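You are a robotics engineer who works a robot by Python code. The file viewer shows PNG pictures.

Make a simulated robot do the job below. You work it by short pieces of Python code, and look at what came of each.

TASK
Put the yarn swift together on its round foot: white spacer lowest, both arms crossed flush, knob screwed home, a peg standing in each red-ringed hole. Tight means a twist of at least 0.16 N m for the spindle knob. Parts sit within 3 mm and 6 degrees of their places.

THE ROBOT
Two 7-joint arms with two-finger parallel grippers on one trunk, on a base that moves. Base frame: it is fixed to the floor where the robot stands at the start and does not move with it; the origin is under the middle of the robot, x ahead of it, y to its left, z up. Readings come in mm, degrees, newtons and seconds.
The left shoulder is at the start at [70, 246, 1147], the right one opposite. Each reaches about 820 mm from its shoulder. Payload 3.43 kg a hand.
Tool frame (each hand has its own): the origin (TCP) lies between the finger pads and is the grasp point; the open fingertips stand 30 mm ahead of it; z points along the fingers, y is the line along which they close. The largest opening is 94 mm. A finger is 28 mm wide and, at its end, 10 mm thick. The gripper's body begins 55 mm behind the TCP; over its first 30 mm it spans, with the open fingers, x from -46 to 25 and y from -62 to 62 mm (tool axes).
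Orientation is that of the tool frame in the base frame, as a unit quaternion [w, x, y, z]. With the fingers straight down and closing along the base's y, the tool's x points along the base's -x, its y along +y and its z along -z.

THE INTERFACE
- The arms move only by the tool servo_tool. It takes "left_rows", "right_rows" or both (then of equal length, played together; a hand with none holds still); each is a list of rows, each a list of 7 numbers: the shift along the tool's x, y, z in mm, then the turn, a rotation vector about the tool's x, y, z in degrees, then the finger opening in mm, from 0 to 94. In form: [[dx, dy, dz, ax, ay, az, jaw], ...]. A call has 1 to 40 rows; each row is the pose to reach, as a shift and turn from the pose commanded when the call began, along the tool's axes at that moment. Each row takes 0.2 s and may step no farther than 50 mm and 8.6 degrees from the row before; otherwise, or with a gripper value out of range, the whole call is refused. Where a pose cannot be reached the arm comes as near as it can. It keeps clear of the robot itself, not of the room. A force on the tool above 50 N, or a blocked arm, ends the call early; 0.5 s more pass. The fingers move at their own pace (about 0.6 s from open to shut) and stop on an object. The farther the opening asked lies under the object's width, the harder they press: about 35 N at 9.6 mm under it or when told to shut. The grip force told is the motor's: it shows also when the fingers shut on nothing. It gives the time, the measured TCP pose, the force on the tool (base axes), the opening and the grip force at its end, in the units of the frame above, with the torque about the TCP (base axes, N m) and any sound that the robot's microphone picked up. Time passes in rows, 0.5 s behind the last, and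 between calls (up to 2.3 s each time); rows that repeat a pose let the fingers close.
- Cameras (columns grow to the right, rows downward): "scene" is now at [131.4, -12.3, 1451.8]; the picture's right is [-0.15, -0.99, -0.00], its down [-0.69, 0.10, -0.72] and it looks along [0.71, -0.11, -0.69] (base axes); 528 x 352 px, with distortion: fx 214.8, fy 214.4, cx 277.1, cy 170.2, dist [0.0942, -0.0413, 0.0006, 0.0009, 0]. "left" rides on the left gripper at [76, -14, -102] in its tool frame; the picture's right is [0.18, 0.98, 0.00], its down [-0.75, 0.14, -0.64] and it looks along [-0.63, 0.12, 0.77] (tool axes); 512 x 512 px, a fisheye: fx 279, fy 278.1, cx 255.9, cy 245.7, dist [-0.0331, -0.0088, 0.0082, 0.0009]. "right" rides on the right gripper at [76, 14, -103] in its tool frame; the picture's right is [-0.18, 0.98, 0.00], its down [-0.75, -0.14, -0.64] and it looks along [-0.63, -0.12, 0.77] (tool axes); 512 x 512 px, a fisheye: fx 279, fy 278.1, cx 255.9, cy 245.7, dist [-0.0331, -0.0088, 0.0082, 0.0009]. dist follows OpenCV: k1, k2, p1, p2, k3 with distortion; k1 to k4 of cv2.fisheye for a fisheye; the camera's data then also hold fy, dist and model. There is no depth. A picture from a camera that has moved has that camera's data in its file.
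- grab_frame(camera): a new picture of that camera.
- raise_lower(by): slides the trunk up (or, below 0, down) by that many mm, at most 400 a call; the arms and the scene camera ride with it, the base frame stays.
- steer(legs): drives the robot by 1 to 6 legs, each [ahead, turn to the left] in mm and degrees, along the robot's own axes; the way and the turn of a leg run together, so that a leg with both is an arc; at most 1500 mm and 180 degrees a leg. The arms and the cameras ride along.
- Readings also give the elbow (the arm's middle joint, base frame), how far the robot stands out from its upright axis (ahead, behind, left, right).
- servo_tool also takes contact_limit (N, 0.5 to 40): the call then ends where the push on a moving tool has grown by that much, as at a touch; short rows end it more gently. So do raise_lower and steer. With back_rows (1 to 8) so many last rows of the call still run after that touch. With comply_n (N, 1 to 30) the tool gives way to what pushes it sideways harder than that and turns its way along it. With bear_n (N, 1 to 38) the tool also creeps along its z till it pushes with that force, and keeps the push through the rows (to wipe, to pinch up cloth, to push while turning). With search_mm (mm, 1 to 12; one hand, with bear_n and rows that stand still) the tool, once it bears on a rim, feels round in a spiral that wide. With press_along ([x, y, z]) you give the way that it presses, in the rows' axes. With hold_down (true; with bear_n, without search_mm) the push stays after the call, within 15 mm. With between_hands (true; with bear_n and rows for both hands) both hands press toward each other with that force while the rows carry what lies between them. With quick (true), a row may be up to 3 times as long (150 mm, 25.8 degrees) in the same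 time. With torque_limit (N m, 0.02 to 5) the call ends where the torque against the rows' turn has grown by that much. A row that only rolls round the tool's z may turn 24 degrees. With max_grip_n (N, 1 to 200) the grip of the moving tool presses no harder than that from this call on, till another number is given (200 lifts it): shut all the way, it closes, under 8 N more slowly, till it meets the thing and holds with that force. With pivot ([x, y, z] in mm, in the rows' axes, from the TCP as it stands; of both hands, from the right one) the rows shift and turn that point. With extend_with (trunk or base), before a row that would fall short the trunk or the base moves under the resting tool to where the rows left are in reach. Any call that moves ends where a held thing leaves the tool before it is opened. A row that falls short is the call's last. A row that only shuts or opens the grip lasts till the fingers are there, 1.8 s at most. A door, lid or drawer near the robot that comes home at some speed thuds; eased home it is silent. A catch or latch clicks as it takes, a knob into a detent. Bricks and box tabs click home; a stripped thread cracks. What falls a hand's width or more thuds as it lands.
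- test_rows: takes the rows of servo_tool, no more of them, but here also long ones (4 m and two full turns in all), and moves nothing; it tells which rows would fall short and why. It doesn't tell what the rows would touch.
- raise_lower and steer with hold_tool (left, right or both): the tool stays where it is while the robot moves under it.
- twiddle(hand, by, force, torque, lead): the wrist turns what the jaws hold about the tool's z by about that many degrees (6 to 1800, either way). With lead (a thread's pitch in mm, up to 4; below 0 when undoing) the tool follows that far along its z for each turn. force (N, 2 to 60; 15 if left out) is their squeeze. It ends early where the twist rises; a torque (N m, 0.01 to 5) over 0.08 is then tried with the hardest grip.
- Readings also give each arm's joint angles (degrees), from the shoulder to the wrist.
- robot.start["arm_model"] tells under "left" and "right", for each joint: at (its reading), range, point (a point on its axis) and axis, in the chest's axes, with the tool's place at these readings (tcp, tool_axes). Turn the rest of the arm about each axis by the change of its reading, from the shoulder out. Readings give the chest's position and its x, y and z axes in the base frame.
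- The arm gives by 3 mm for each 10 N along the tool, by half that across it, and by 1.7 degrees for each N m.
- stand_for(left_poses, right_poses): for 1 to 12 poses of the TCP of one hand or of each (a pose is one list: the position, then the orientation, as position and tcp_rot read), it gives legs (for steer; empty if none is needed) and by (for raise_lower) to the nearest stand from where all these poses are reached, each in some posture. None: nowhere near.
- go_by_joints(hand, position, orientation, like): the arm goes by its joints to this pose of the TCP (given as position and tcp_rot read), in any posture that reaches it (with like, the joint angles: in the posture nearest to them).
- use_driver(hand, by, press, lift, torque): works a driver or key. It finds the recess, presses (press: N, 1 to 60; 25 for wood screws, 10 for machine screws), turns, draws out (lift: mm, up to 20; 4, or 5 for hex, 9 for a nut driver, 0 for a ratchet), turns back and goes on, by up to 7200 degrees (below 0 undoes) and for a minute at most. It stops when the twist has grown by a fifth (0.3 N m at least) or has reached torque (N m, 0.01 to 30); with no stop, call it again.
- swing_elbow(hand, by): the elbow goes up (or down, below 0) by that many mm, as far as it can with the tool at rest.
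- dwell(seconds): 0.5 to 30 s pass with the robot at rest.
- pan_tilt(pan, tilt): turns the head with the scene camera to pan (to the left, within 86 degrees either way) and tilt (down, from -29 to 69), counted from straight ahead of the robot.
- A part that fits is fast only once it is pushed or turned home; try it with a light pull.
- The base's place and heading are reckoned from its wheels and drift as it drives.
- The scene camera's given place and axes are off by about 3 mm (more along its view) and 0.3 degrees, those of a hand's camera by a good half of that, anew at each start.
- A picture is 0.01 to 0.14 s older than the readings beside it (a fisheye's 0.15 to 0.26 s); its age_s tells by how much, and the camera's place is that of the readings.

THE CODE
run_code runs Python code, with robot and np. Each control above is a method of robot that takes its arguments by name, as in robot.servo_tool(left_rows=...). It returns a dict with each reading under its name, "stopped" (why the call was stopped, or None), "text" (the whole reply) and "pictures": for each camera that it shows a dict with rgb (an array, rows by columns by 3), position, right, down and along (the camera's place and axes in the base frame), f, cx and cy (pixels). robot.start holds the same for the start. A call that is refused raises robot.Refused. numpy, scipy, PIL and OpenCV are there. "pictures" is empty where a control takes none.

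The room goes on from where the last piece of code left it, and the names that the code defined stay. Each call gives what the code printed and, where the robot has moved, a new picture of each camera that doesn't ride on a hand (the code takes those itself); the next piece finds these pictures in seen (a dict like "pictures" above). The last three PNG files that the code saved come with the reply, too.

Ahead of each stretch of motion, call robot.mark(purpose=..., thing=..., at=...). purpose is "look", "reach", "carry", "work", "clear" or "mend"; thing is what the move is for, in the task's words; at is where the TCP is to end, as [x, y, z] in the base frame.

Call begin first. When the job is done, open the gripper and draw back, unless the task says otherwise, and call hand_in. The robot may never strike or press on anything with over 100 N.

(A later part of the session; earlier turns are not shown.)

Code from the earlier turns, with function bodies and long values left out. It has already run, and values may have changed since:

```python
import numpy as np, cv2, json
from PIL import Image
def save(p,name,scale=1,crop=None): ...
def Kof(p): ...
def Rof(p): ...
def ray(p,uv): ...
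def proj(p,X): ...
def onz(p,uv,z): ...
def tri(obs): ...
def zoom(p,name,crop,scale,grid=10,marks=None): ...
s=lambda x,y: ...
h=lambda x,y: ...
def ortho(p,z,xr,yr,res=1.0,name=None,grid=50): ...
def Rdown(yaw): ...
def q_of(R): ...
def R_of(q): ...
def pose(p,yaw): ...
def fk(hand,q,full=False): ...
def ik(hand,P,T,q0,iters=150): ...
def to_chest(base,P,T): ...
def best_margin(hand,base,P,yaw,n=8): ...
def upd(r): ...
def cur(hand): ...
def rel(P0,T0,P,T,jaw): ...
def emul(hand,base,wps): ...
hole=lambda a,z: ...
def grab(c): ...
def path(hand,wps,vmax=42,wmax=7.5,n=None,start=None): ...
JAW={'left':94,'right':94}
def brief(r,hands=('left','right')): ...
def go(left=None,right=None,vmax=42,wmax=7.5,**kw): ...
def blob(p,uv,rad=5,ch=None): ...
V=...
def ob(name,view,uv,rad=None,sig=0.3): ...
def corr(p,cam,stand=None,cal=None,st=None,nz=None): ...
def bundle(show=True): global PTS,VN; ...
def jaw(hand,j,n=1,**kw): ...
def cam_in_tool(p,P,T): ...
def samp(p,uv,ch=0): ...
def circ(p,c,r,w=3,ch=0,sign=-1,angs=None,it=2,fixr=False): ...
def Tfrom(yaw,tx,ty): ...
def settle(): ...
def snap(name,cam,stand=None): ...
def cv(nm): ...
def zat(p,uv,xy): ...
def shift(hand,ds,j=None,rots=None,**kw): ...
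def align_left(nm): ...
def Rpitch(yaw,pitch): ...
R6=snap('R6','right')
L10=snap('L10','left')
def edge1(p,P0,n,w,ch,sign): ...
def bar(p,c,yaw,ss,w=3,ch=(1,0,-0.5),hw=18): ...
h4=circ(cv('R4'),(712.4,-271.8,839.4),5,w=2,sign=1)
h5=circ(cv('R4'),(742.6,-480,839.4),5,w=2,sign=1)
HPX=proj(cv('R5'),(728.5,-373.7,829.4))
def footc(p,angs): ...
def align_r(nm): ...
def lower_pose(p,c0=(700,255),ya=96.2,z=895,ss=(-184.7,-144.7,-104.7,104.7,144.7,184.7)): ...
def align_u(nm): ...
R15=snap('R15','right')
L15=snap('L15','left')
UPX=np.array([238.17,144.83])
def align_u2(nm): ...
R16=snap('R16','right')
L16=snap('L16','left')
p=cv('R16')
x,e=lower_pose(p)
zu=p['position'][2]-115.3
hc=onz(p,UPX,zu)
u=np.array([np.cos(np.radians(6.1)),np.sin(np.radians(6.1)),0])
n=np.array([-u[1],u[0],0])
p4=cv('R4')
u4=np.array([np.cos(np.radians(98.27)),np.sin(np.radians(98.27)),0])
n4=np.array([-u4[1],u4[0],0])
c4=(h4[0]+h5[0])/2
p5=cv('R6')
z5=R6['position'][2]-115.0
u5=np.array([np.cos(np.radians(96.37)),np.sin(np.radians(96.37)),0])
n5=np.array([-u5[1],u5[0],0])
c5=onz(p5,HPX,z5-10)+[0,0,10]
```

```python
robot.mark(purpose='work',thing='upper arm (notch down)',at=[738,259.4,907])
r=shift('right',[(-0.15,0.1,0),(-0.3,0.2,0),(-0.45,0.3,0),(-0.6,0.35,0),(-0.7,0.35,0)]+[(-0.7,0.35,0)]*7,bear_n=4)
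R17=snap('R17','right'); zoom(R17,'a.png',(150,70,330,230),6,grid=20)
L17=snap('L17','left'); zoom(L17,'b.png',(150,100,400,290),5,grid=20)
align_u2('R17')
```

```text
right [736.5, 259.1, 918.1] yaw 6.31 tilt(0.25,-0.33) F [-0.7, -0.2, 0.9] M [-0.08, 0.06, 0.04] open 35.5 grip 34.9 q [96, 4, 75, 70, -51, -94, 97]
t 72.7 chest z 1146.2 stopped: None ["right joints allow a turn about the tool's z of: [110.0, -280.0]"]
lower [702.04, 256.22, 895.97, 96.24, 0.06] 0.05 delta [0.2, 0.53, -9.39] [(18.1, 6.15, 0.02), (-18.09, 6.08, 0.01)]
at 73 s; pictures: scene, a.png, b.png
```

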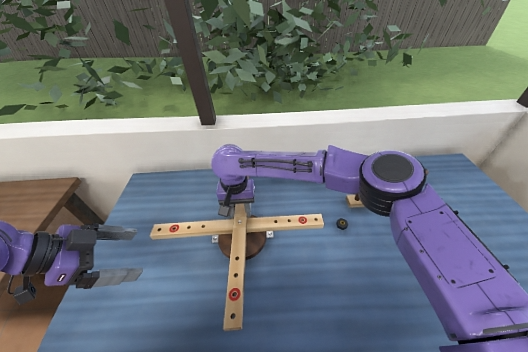

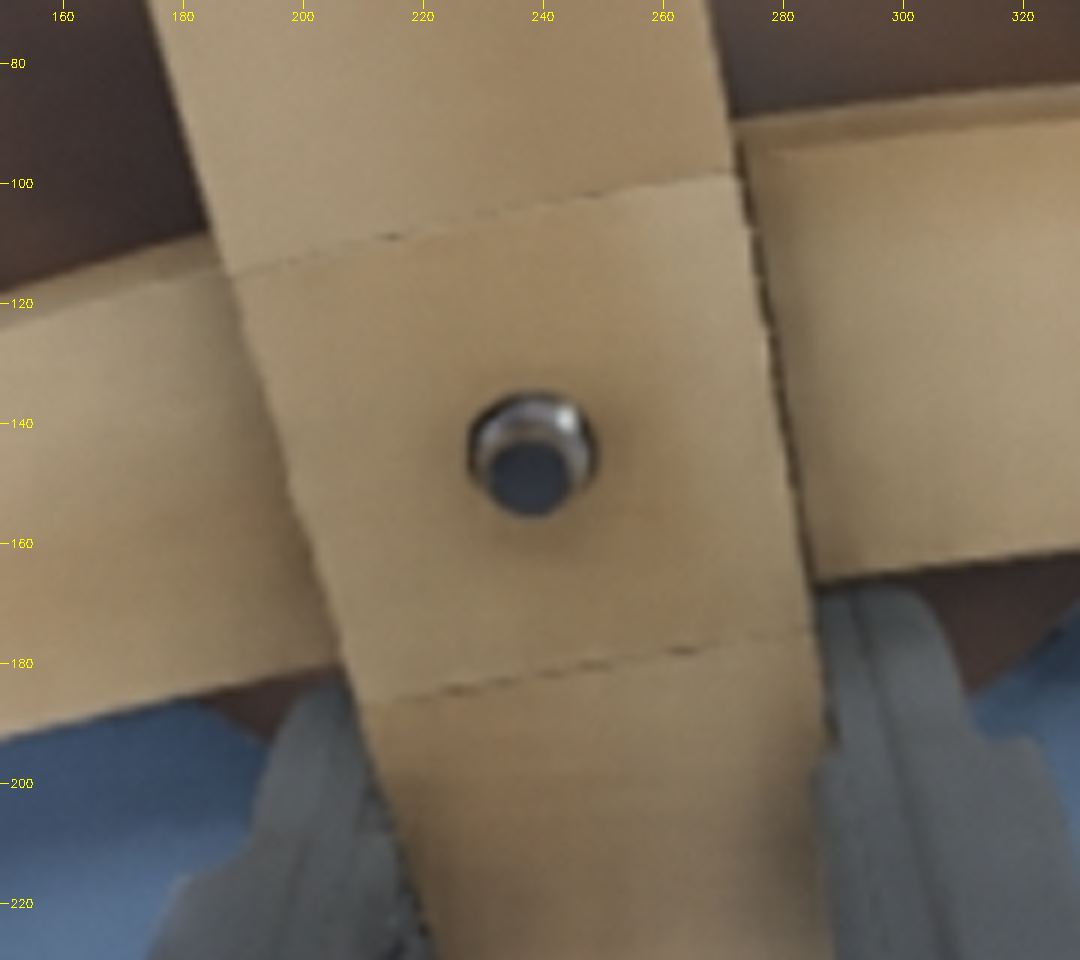

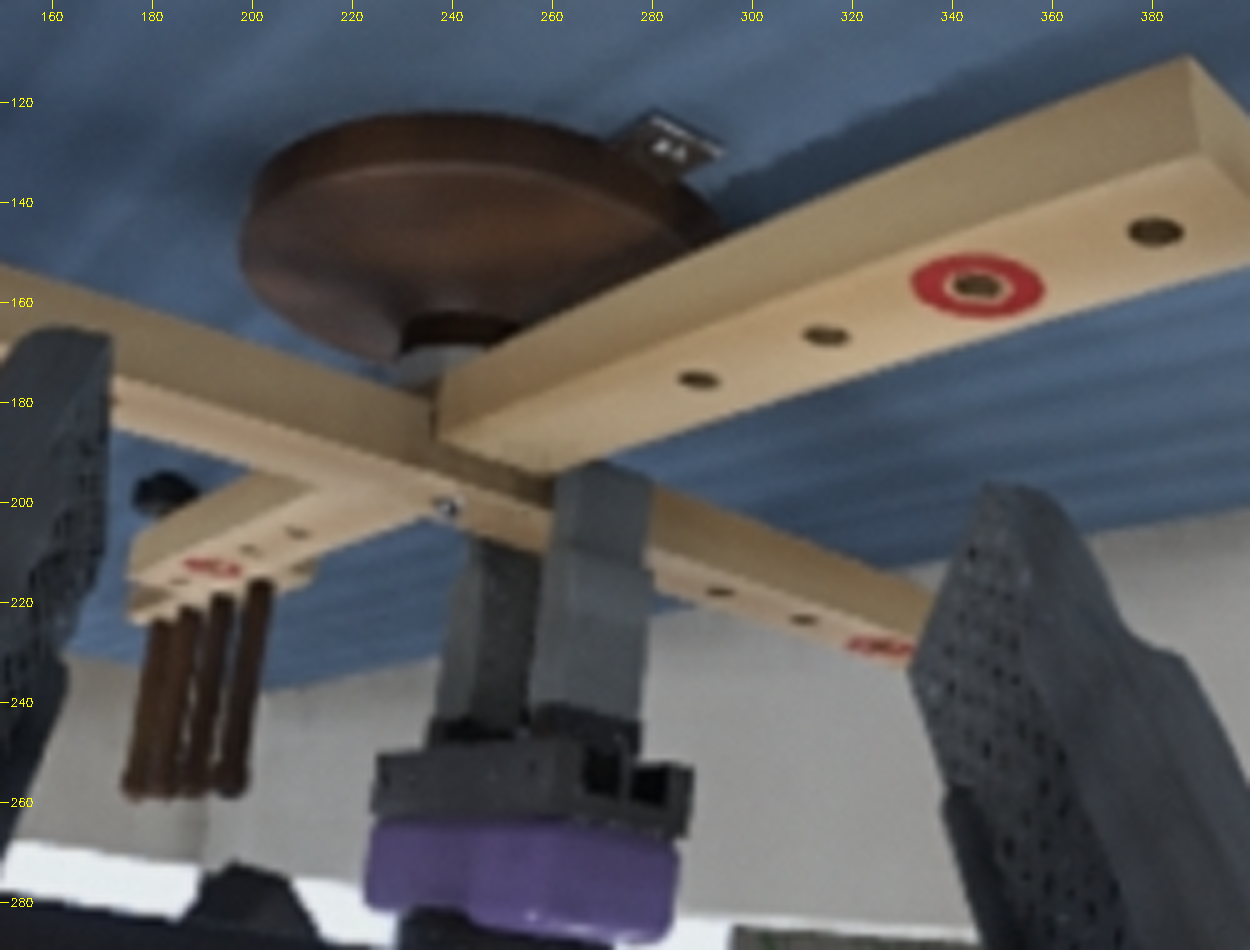

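```python
r=shift('right',[(0.05,0.2,0),(0.1,0.4,0),(0.1,0.55,0),(0.1,0.7,0)]+[(0.1,0.8,0)]*8,bear_n=4)
R18=snap('R18','right'); zoom(R18,'a.png',(150,70,330,230),6,grid=20)
L18=snap('L18','left'); zoom(L18,'b.png',(150,100,400,290),5,grid=20)
align_u2('R18')
```

```text
right [736.9, 259.7, 908.8] yaw 6.19 tilt(0.36,-0.21) F [0.0, -1.3, -1.7] M [-0.01, -0.05, 0.04] open 35.5 grip 35.0 q [95, 4, 74, 70, -52, -93, 96]
t 75.5 chest z 1146.1 stopped: None ["right joints allow a turn about the tool's z of: [110.0, -280.0]"]
lower [701.72, 256.07, 894.15, 96.26, 0.07] 0.05 delta [0.26, 0.11, -1.42] [(18.11, 6.21, 0.02), (-18.03, 6.01, 0.01)]
at 76 s; pictures: scene, a.png, b.png
```

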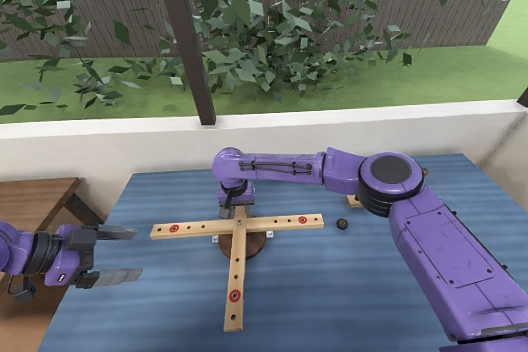

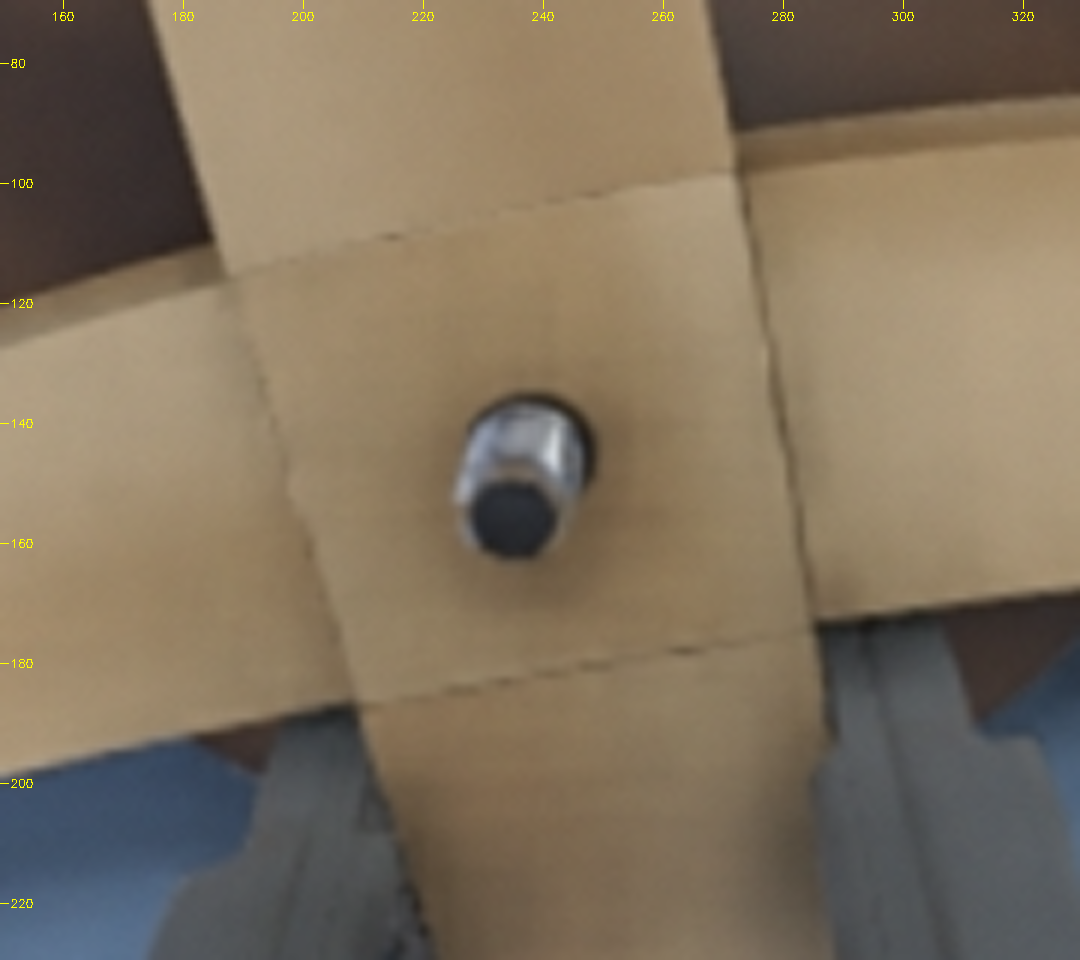

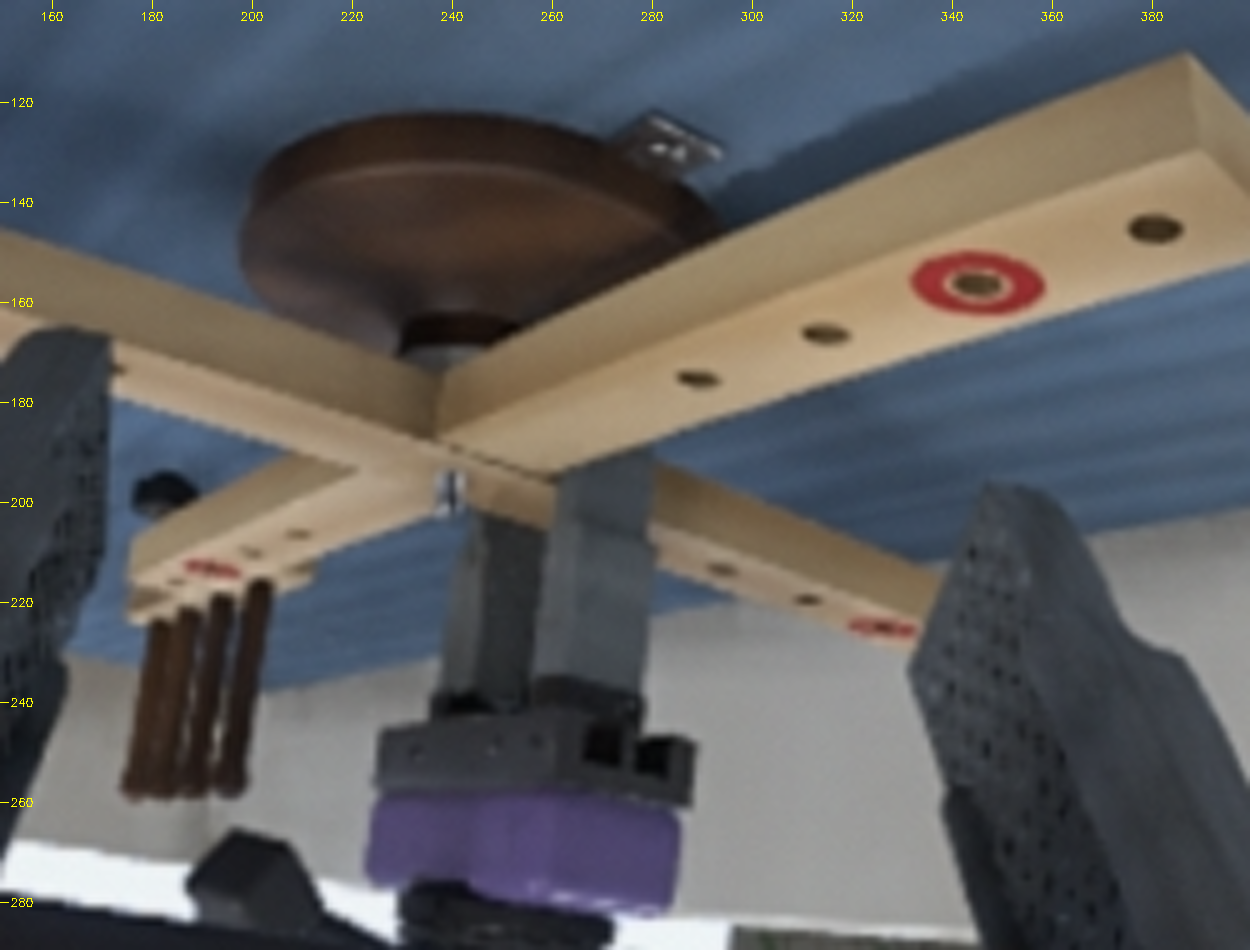

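```python
r=shift('right',[(0,0,-1),(0,0,-2),(0,0,-2),(0,0,-2)],contact_limit=10)
R19=snap('R19','right'); align_u2('R19')
ims=[ortho(cv(nm),836,(722,782),(-91,-31),0.125,None,grid=10) for nm in ('R1','L5','L2')]
Image.fromarray(np.hstack(ims)).save('a.png')
Image.fromarray(np.hstack([zoom(L10,None,(167,184,197,214),16),zoom(V['L2'][0],None,(14,200,62,248),10)])).save('b.png')
```

```text
right [737.0, 258.8, 909.3] yaw 6.42 tilt(0.13,-0.22) F [1.1, 0.0, 2.2] M [-0.03, 0.1, 0.02] open 35.5 grip 34.6 q [95, 4, 74, 70, -52, -93, 96]
t 76.5 chest z 1146.2 stopped: None ["right joints allow a turn about the tool's z of: [110.0, -280.0]"]
lower [702.01, 255.1, 895.69, 96.27, -0.05] 0.05 delta [0.36, 0.07, 0.13] [(18.08, 6.15, 0.02), (-18.07, 6.11, 0.01)]
at 77 s; pictures: scene, a.png, b.png
```

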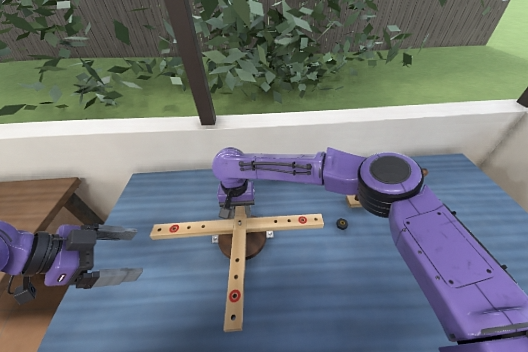

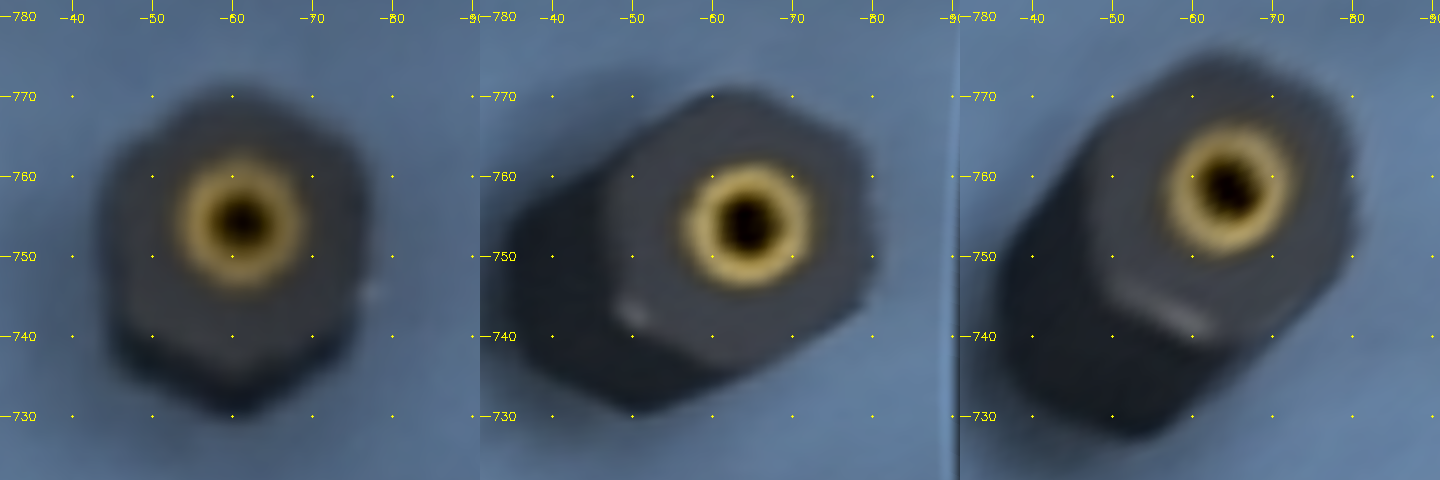

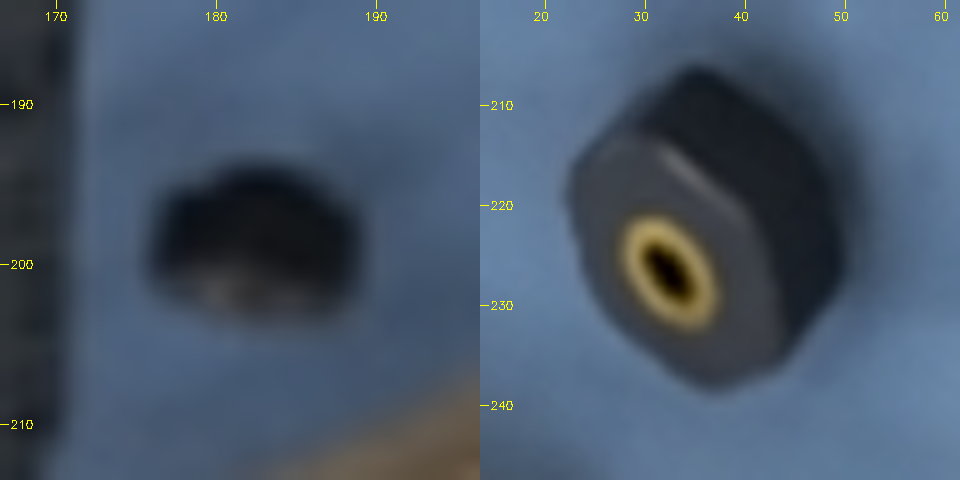

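```python
robot.mark(purpose='clear',thing='upper arm (notch down)',at=[737,259,955])
r=shift('right',[(0,0,0),(0,0,16),(0,0,46)],j=52)
robot.mark(purpose='reach',thing='spindle knob',at=[752.5,-61,853])
go(right=[((745,170,978),32,52),((752.5,-45,965),105,52),((752.5,-61,915),118,52)],wmax=8)
brief(settle(),['right'])
R20=snap('R20','right'); save(R20,'r.png',2); S20=snap('S20','scene')
ortho(cv('R20'),839,(722,782),(-91,-31),0.08,'a.png',grid=10);
```

```text
right [737.8, 260.0, 952.9] yaw 6.42 tilt(0.13,-0.22) F [0.2, 0.4, -0.2] M [0.01, 0.01, 0.0] open 52.6 grip 0.0 q [100, 5, 76, 71, -47, -97, 98]
t 78.4 chest z 1147.0 stopped: None ["right joints allow a turn about the tool's z of: [110.0, -300.0]"]
right [751.1, -60.6, 914.1] yaw 118.15 tilt(0.22,0.14) F [-0.2, 0.1, -0.8] M [-0.03, 0.0, 0.0] open 52.6 grip 0.1 q [82, 63, 93, 107, -62, -105, -30]
t 81.9 chest z 1146.3 stopped: None ["right joints allow a turn about the tool's z of: [210.0, -160.0]"]
right [751.1, -60.6, 914.0] yaw 118.15 tilt(0.22,0.14) F [-0.4, -0.3, 1.0] M [-0.01, 0.02, -0.01] open 52.6 grip 0.1 q [82, 63, 93, 108, -62, -105, -30]
t 82.4 chest z 1146.3 stopped: None []
at 82 s; pictures: scene, r.png, a.png
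```

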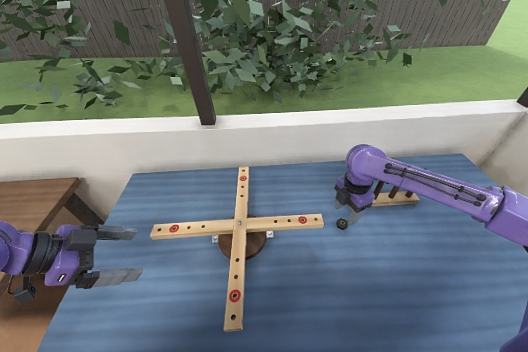

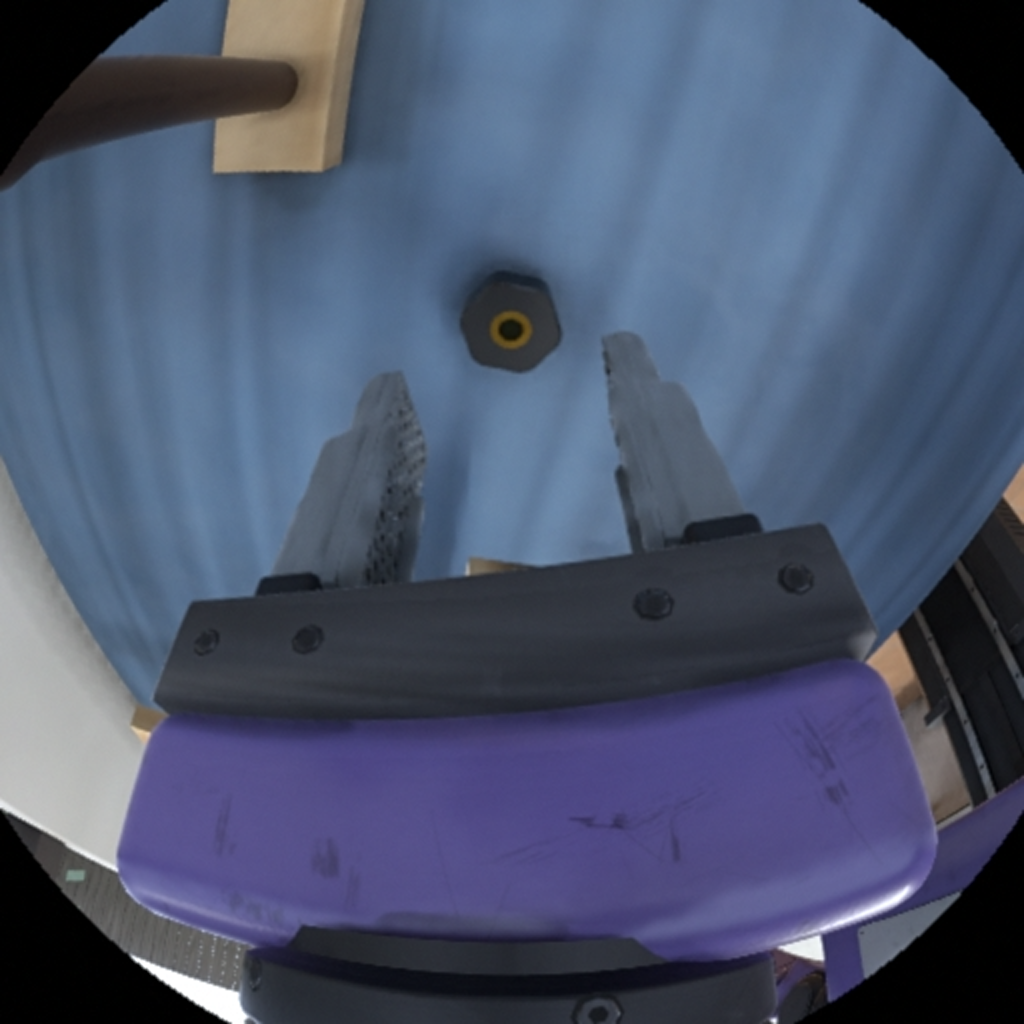

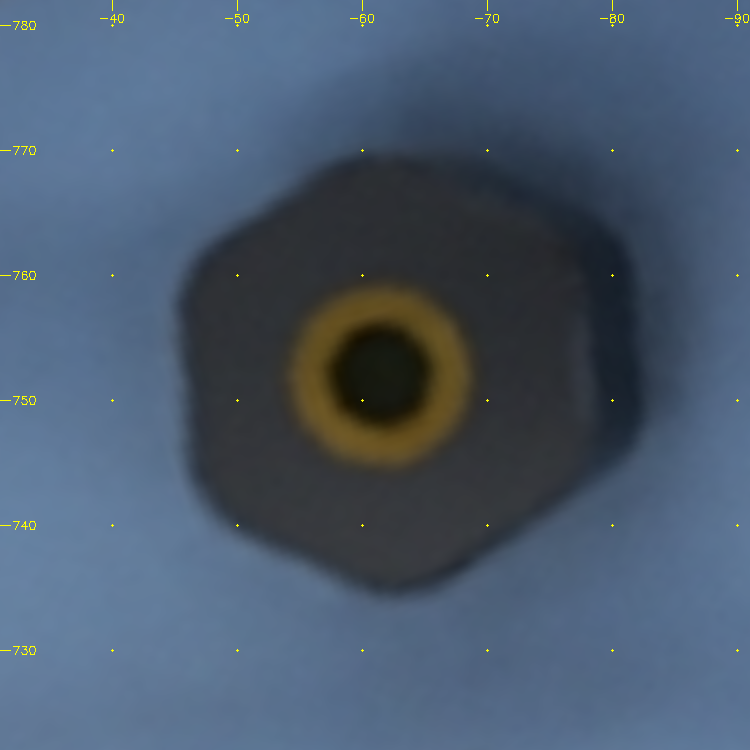

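```python
print(cam_in_tool(R20,*R20['tcp'])[0])
go(right=[((752,-61.6,854.5),123,52)],vmax=25)
r=jaw('right',15)
R21=snap('R21','right'); save(R21,'r.png',2)
p=cv('R21'); print(cam_in_tool(R21,*R21['tcp'])[0])
print(circ(cv('R20'),(752,-61.6,839),7.2,w=1.5)[:3],circ(p,(752,-61.6,839),7.2,w=1.8,it=4)[:3])
ortho(p,839,(722,782),(-91,-31),0.08,'a.png',grid=10);
```

```text
[  77.2   13.7 -102. ]
right [752.8, -61.3, 853.6] yaw 122.77 tilt(0.00,-0.00) F [0.3, -0.4, -0.6] M [0.0, -0.02, 0.04] open 52.6 grip 0.1 q [74, 61, 92, 104, -71, -97, -38]
t 83.6 chest z 1146.6 stopped: None ["right joints allow a turn about the tool's z of: [210.0, -130.0]"]
right [752.2, -61.1, 853.8] yaw 122.77 tilt(0.05,-0.16) F [0.5, 0.3, 0.3] M [-0.03, 0.01, -0.03] open 33.7 grip 35.2 q [74, 61, 92, 105, -71, -97, -38]
t 84.2 chest z 1146.6 stopped: None ["right joints allow a turn about the tool's z of: [210.0, -130.0]"]
[  77.2   14.3 -102.5]
(array([752. , -61.4, 839. ]), 7.07, 0.05) (array([751.6, -59.9, 839. ]), 7.11, 0.04)
at 84 s; pictures: scene, r.png, a.png
```

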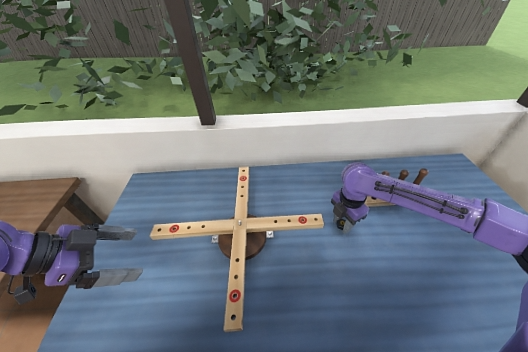

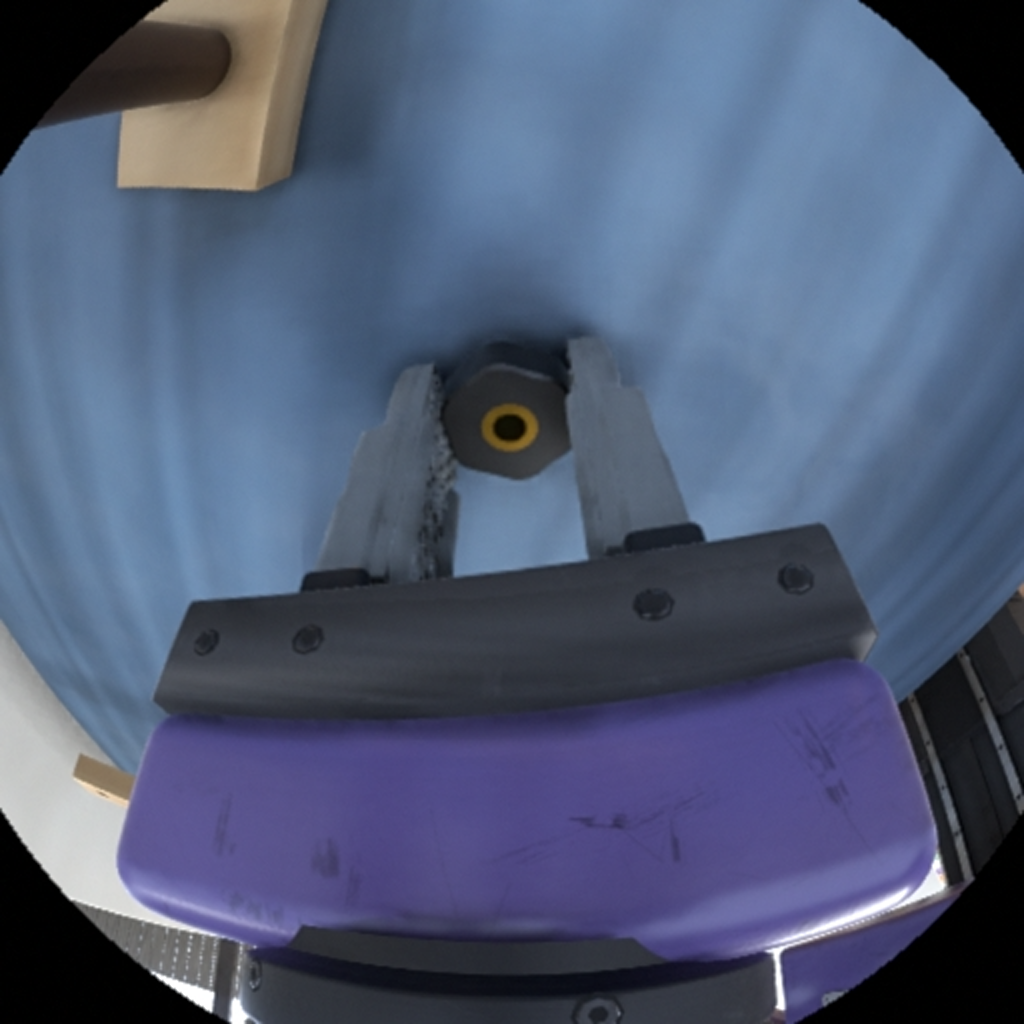

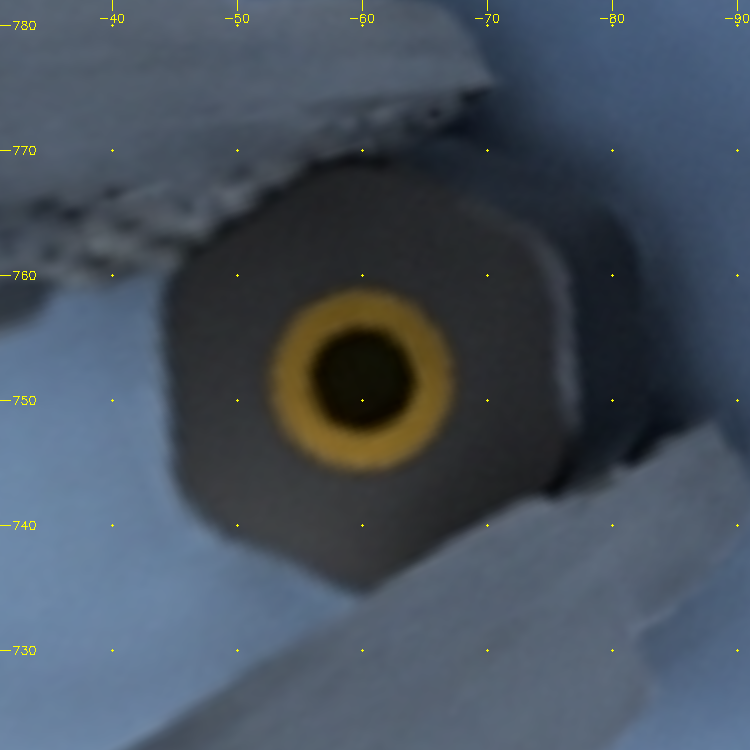

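```python
robot.mark(purpose='carry',thing='spindle knob',at=[701,255,940])
go(right=[((750,-58,945),123,15),((725,90,975),152,15),((703,235,968),182,15),((701,255,948),186,15)],vmax=38)
brief(settle(),['right'])
R22=snap('R22','right'); save(R22,'r.png',2); L22=snap('L22','left'); zoom(L22,'b.png',(190,150,300,250),9,grid=10)
def align_k(nm):
    p=cv(nm); x,e=lower_pose(p); z=p['position'][2]-116.2
    c=circ(p,onz(p,h(510,427),z),7.05,w=1.5,it=3); print('cross',x.round(2).tolist(),round(e,2),'knob',c[0],c[1],'delta',(x[:3]-c[0]).round(2).tolist()); return x[:3]-c[0]
d=align_k('R22')
```

```text
right [700.9, 253.9, 948.8] yaw -173.93 tilt(-0.36,0.21) F [0.3, -0.3, -0.7] M [-0.03, -0.02, 0.04] open 33.7 grip 35.0 q [82, 9, 98, 81, -59, -118, -65]
t 87.4 chest z 1145.0 stopped: None ["right joints allow a turn about the tool's z of: [280.0, -130.0]"]
right [700.9, 254.0, 948.8] yaw -174.04 tilt(-0.36,0.21) F [0.0, -0.7, 0.5] M [-0.02, -0.01, 0.0] open 33.7 grip 34.9 q [82, 9, 98, 81, -59, -118, -65]
t 87.9 chest z 1145.0 stopped: None []
cross [699.98, 255.16, 895.64, 96.26, 0.06] 0.09 knob [699.9 253.  935.9] 7.15 delta [0.1, 2.15, -40.23]
at 88 s; pictures: scene, r.png, b.png
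```

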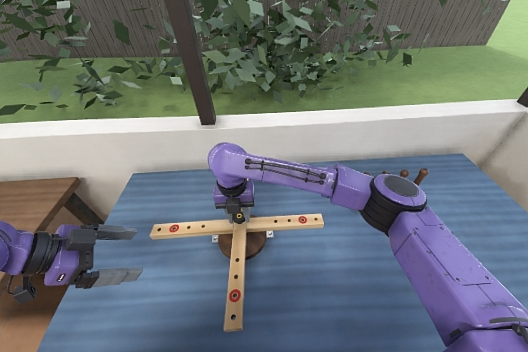

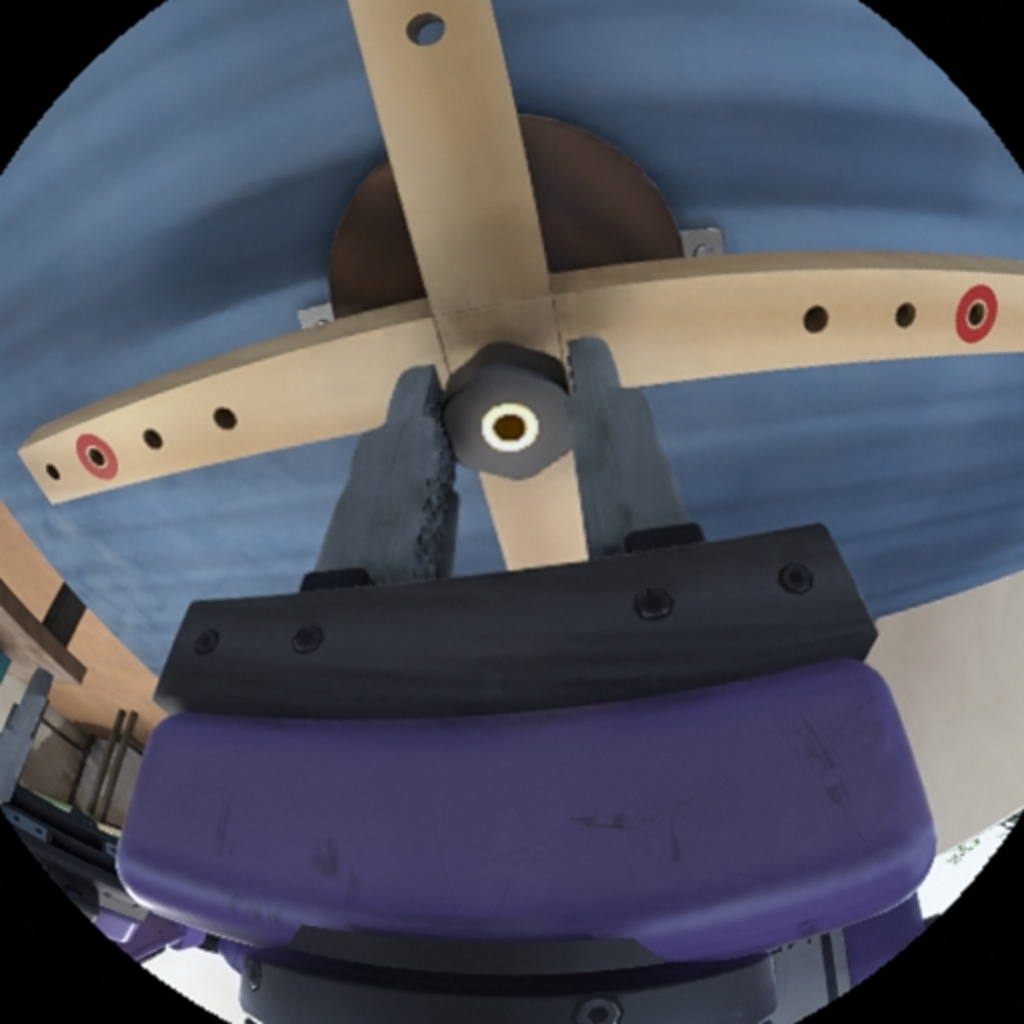

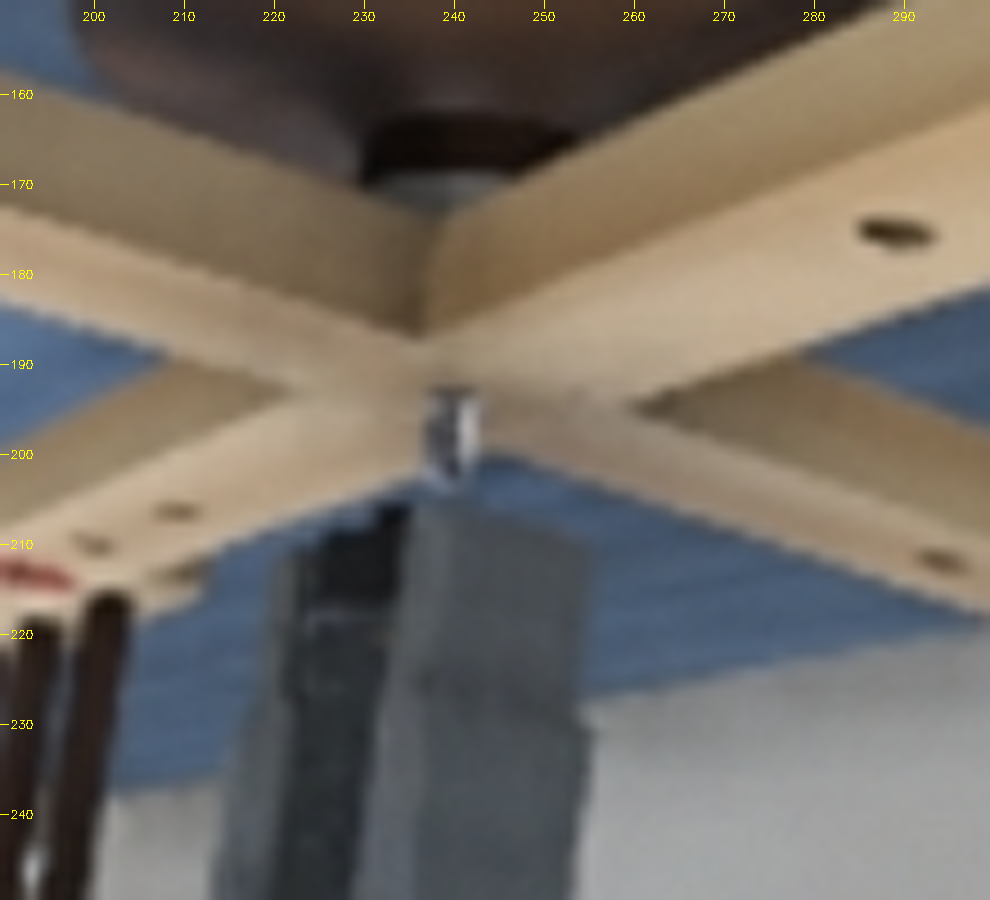

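```python
r=shift('right',[(0,1.7,-z) for z in (2,5,7,8.5,10,11.5,13,14)],contact_limit=5)
brief(settle(),['right'])
R23=snap('R23','right'); d=align_k('R23'); L23=snap('L23','left'); zoom(L23,'b.png',(190,150,300,250),9,grid=10);zoom(R23,'a.png',(180,120,330,260),7,grid=20);
```

```text
right [699.8, 254.7, 934.2] yaw -173.93 tilt(-0.23,0.10) F [0.1, 0.1, -1.4] M [-0.02, -0.01, 0.0] open 33.7 grip 34.8 q [81, 9, 97, 81, -61, -116, -66]
t 89.8 chest z 1145.0 stopped: None ["right joints allow a turn about the tool's z of: [280.0, -120.0]"]
right [699.8, 254.6, 934.2] yaw -174.04 tilt(-0.23,0.10) F [-0.9, -0.9, -0.3] M [-0.07, -0.02, -0.01] open 33.7 grip 35.7 q [81, 9, 97, 81, -61, -116, -66]
t 90.3 chest z 1145.0 stopped: None []
cross [700.8, 256.37, 896.04, 96.29, 0.01] 0.11 knob [701.  255.7 922.4] 7.12 delta [-0.25, 0.62, -26.32]
at 90 s; pictures: scene, b.png, a.png
```

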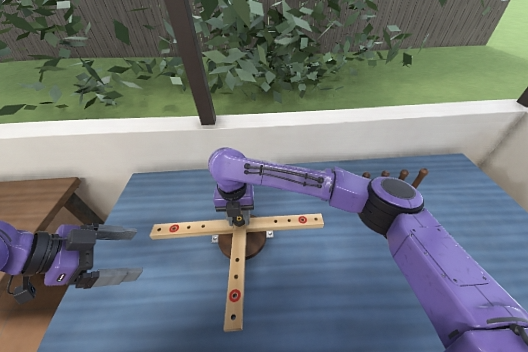

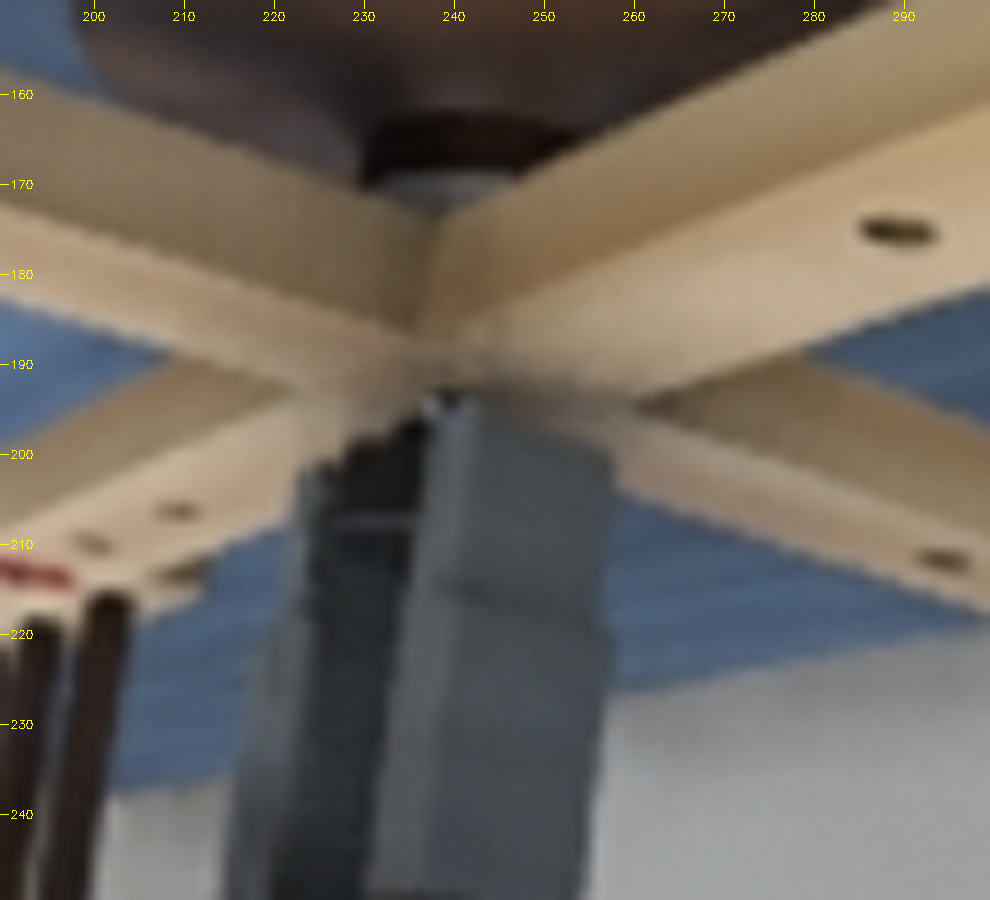

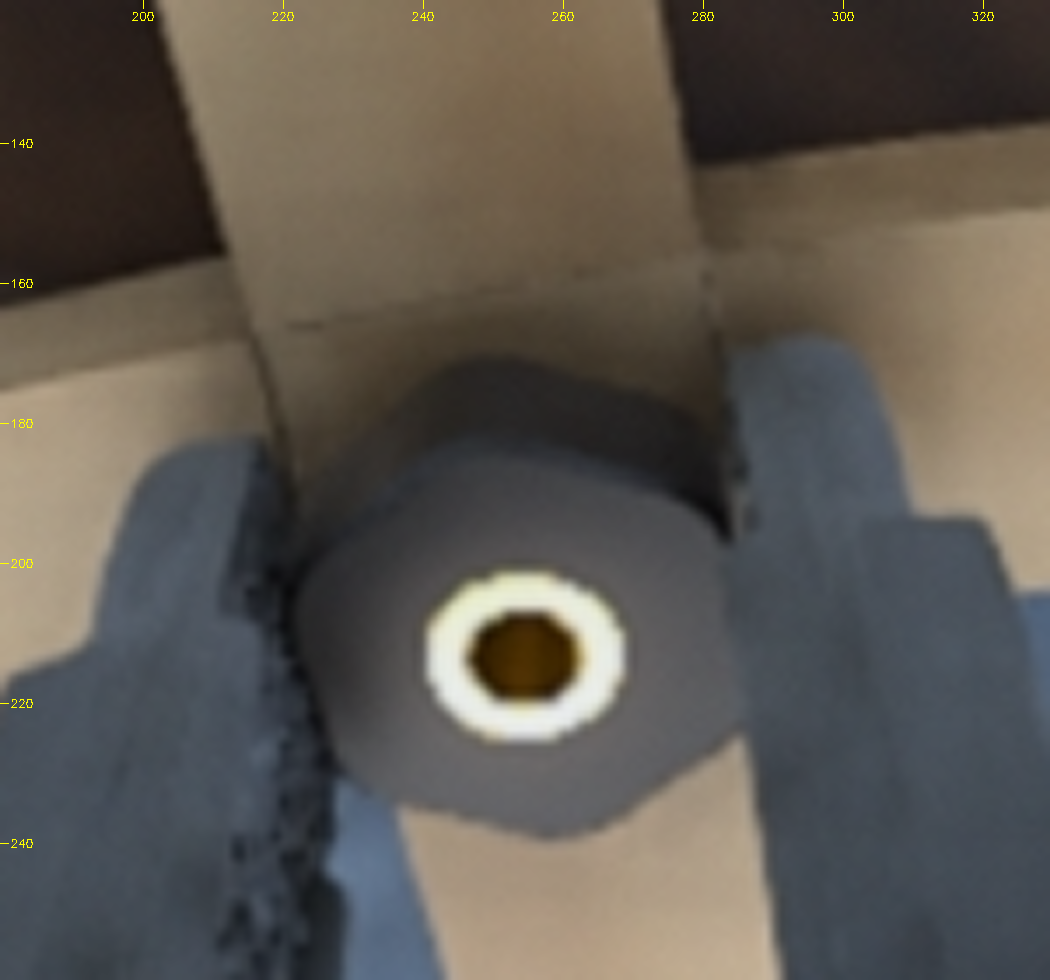

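```python
robot.mark(purpose='work',thing='spindle knob',at=[700,255,927])
rows=[[0,0,0,0,0,a,15] for a in [0,4,12]+list(range(28,181,17))]
print(robot.test_rows(right_rows=rows)['text'])
r=upd(robot.servo_tool(right_rows=rows,bear_n=4,torque_limit=0.2)); brief(r,['right'])
brief(settle(),['right'])
R24=snap('R24','right'); save(R24,'r.png',2); L24=snap('L24','left'); zoom(L24,'b.png',(190,150,300,250),9,grid=10); d=align_k('R24')
```

```text
every row is in reach
right [699.5, 254.9, 933.8] yaw 22.37 tilt(0.11,0.02) F [-2.2, -2.5, 3.7] M [-0.06, 0.02, 0.01] open 33.7 grip 34.4 q [111, 3, 61, 81, -40, -80, 78]
t 93.5 chest z 1145.2 stopped: None ["right joints allow a turn about the tool's z of: [120.0, -280.0]"]
right [699.5, 254.9, 933.8] yaw 22.15 tilt(0.13,-0.09) F [-2.8, 0.1, 3.1] M [-0.01, 0.01, 0.03] open 33.7 grip 35.3 q [110, 3, 62, 81, -41, -81, 79]
t 94.0 chest z 1148.4 stopped: None []
cross [702.04, 256.39, 895.03, 96.32, 0.08] 0.08 knob [701.8 255.8 921. ] 7.05 delta [0.22, 0.59, -25.93]
at 94 s; pictures: scene, r.png, b.png
```

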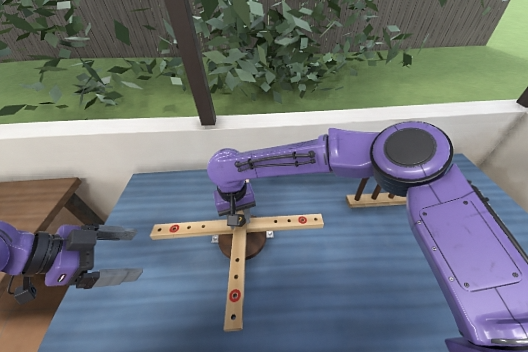

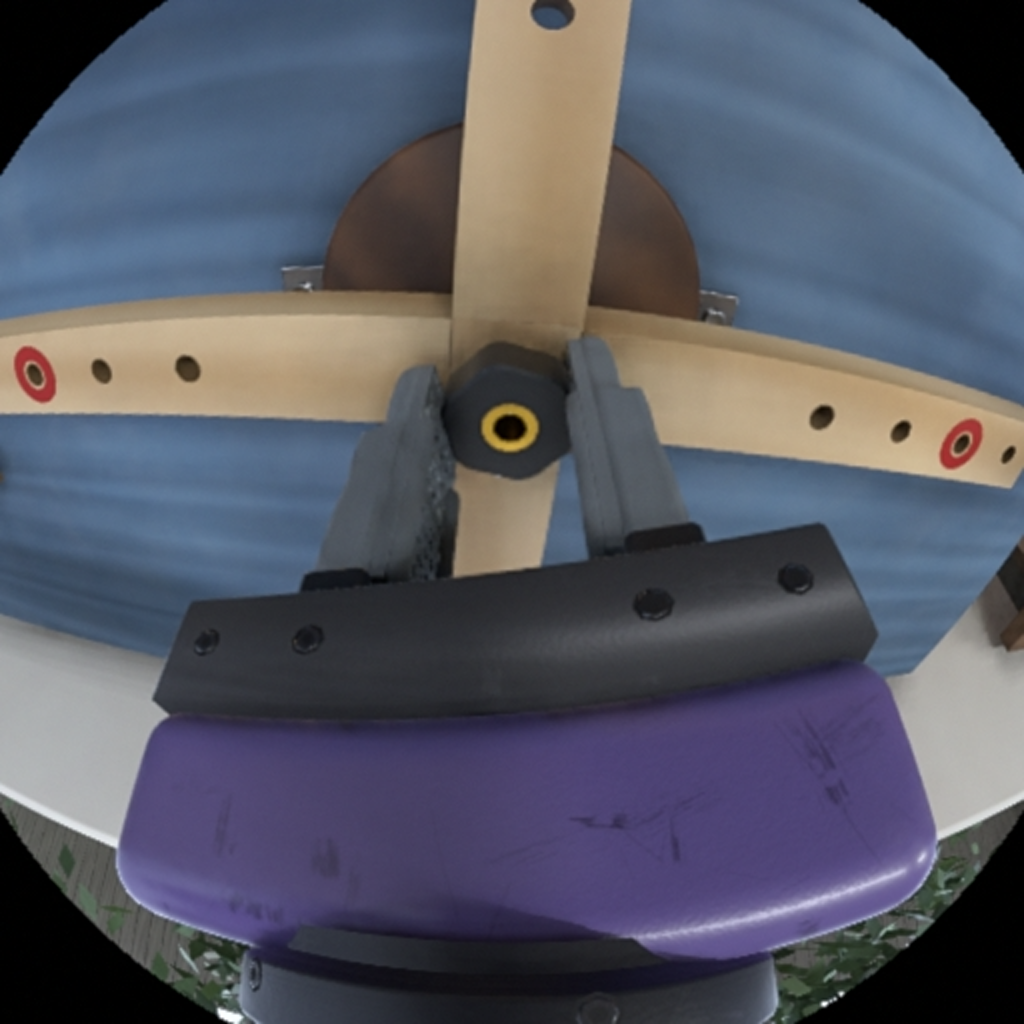

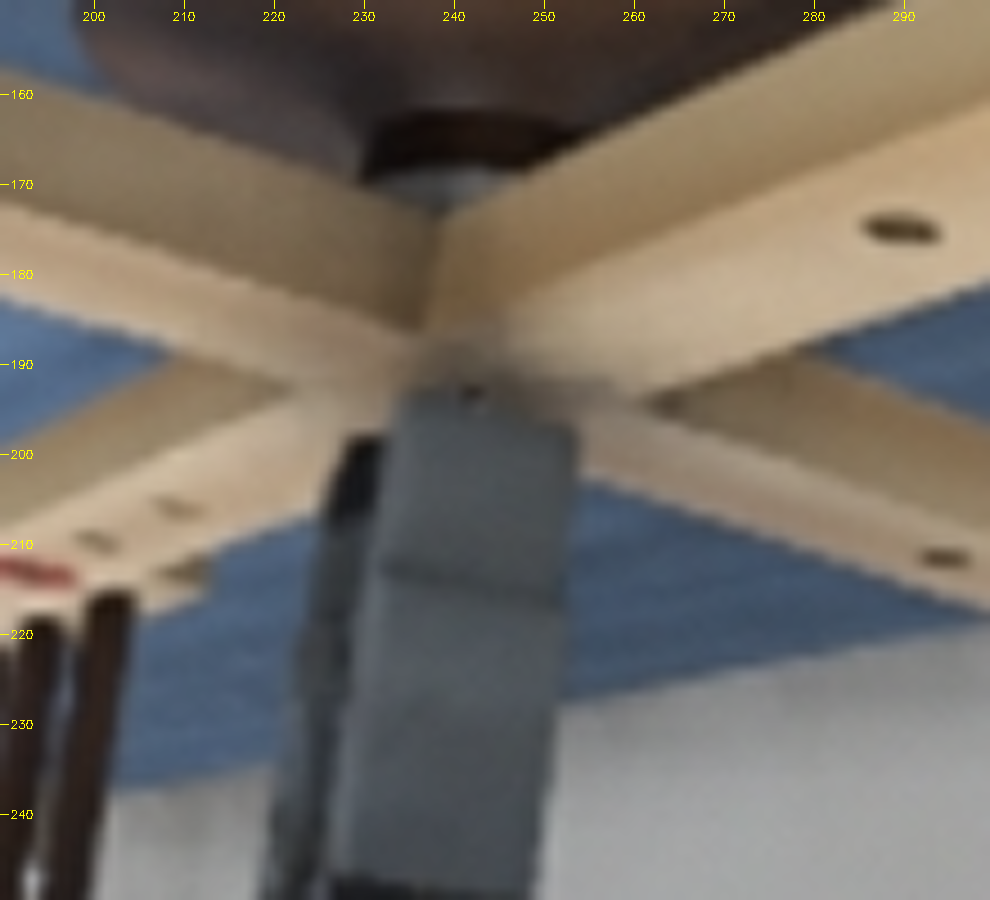

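```python
r=upd(robot.twiddle(hand='right',by=900,force=15,torque=0.25,lead=1.25)); brief(r,['right']); JAW['right']=r['right_opening']
R25=snap('R25','right'); save(R25,'r.png',2); L25=snap('L25','left'); zoom(L25,'b.png',(190,150,300,250),9,grid=10);
```

```text
right [699.6, 253.7, 930.1] yaw 22.73 tilt(-0.40,0.27) F [0.4, -0.4, 0.1] M [0.0, 0.05, 0.02] open 52.2 grip 0.1 q [124, -8, 43, 81, -20, -65, 61]
t 139.4 chest z 1147.6 stopped: None ['fingers rolled: 900.0', 'strokes: 7']
at 139 s; pictures: scene, r.png, b.png
```

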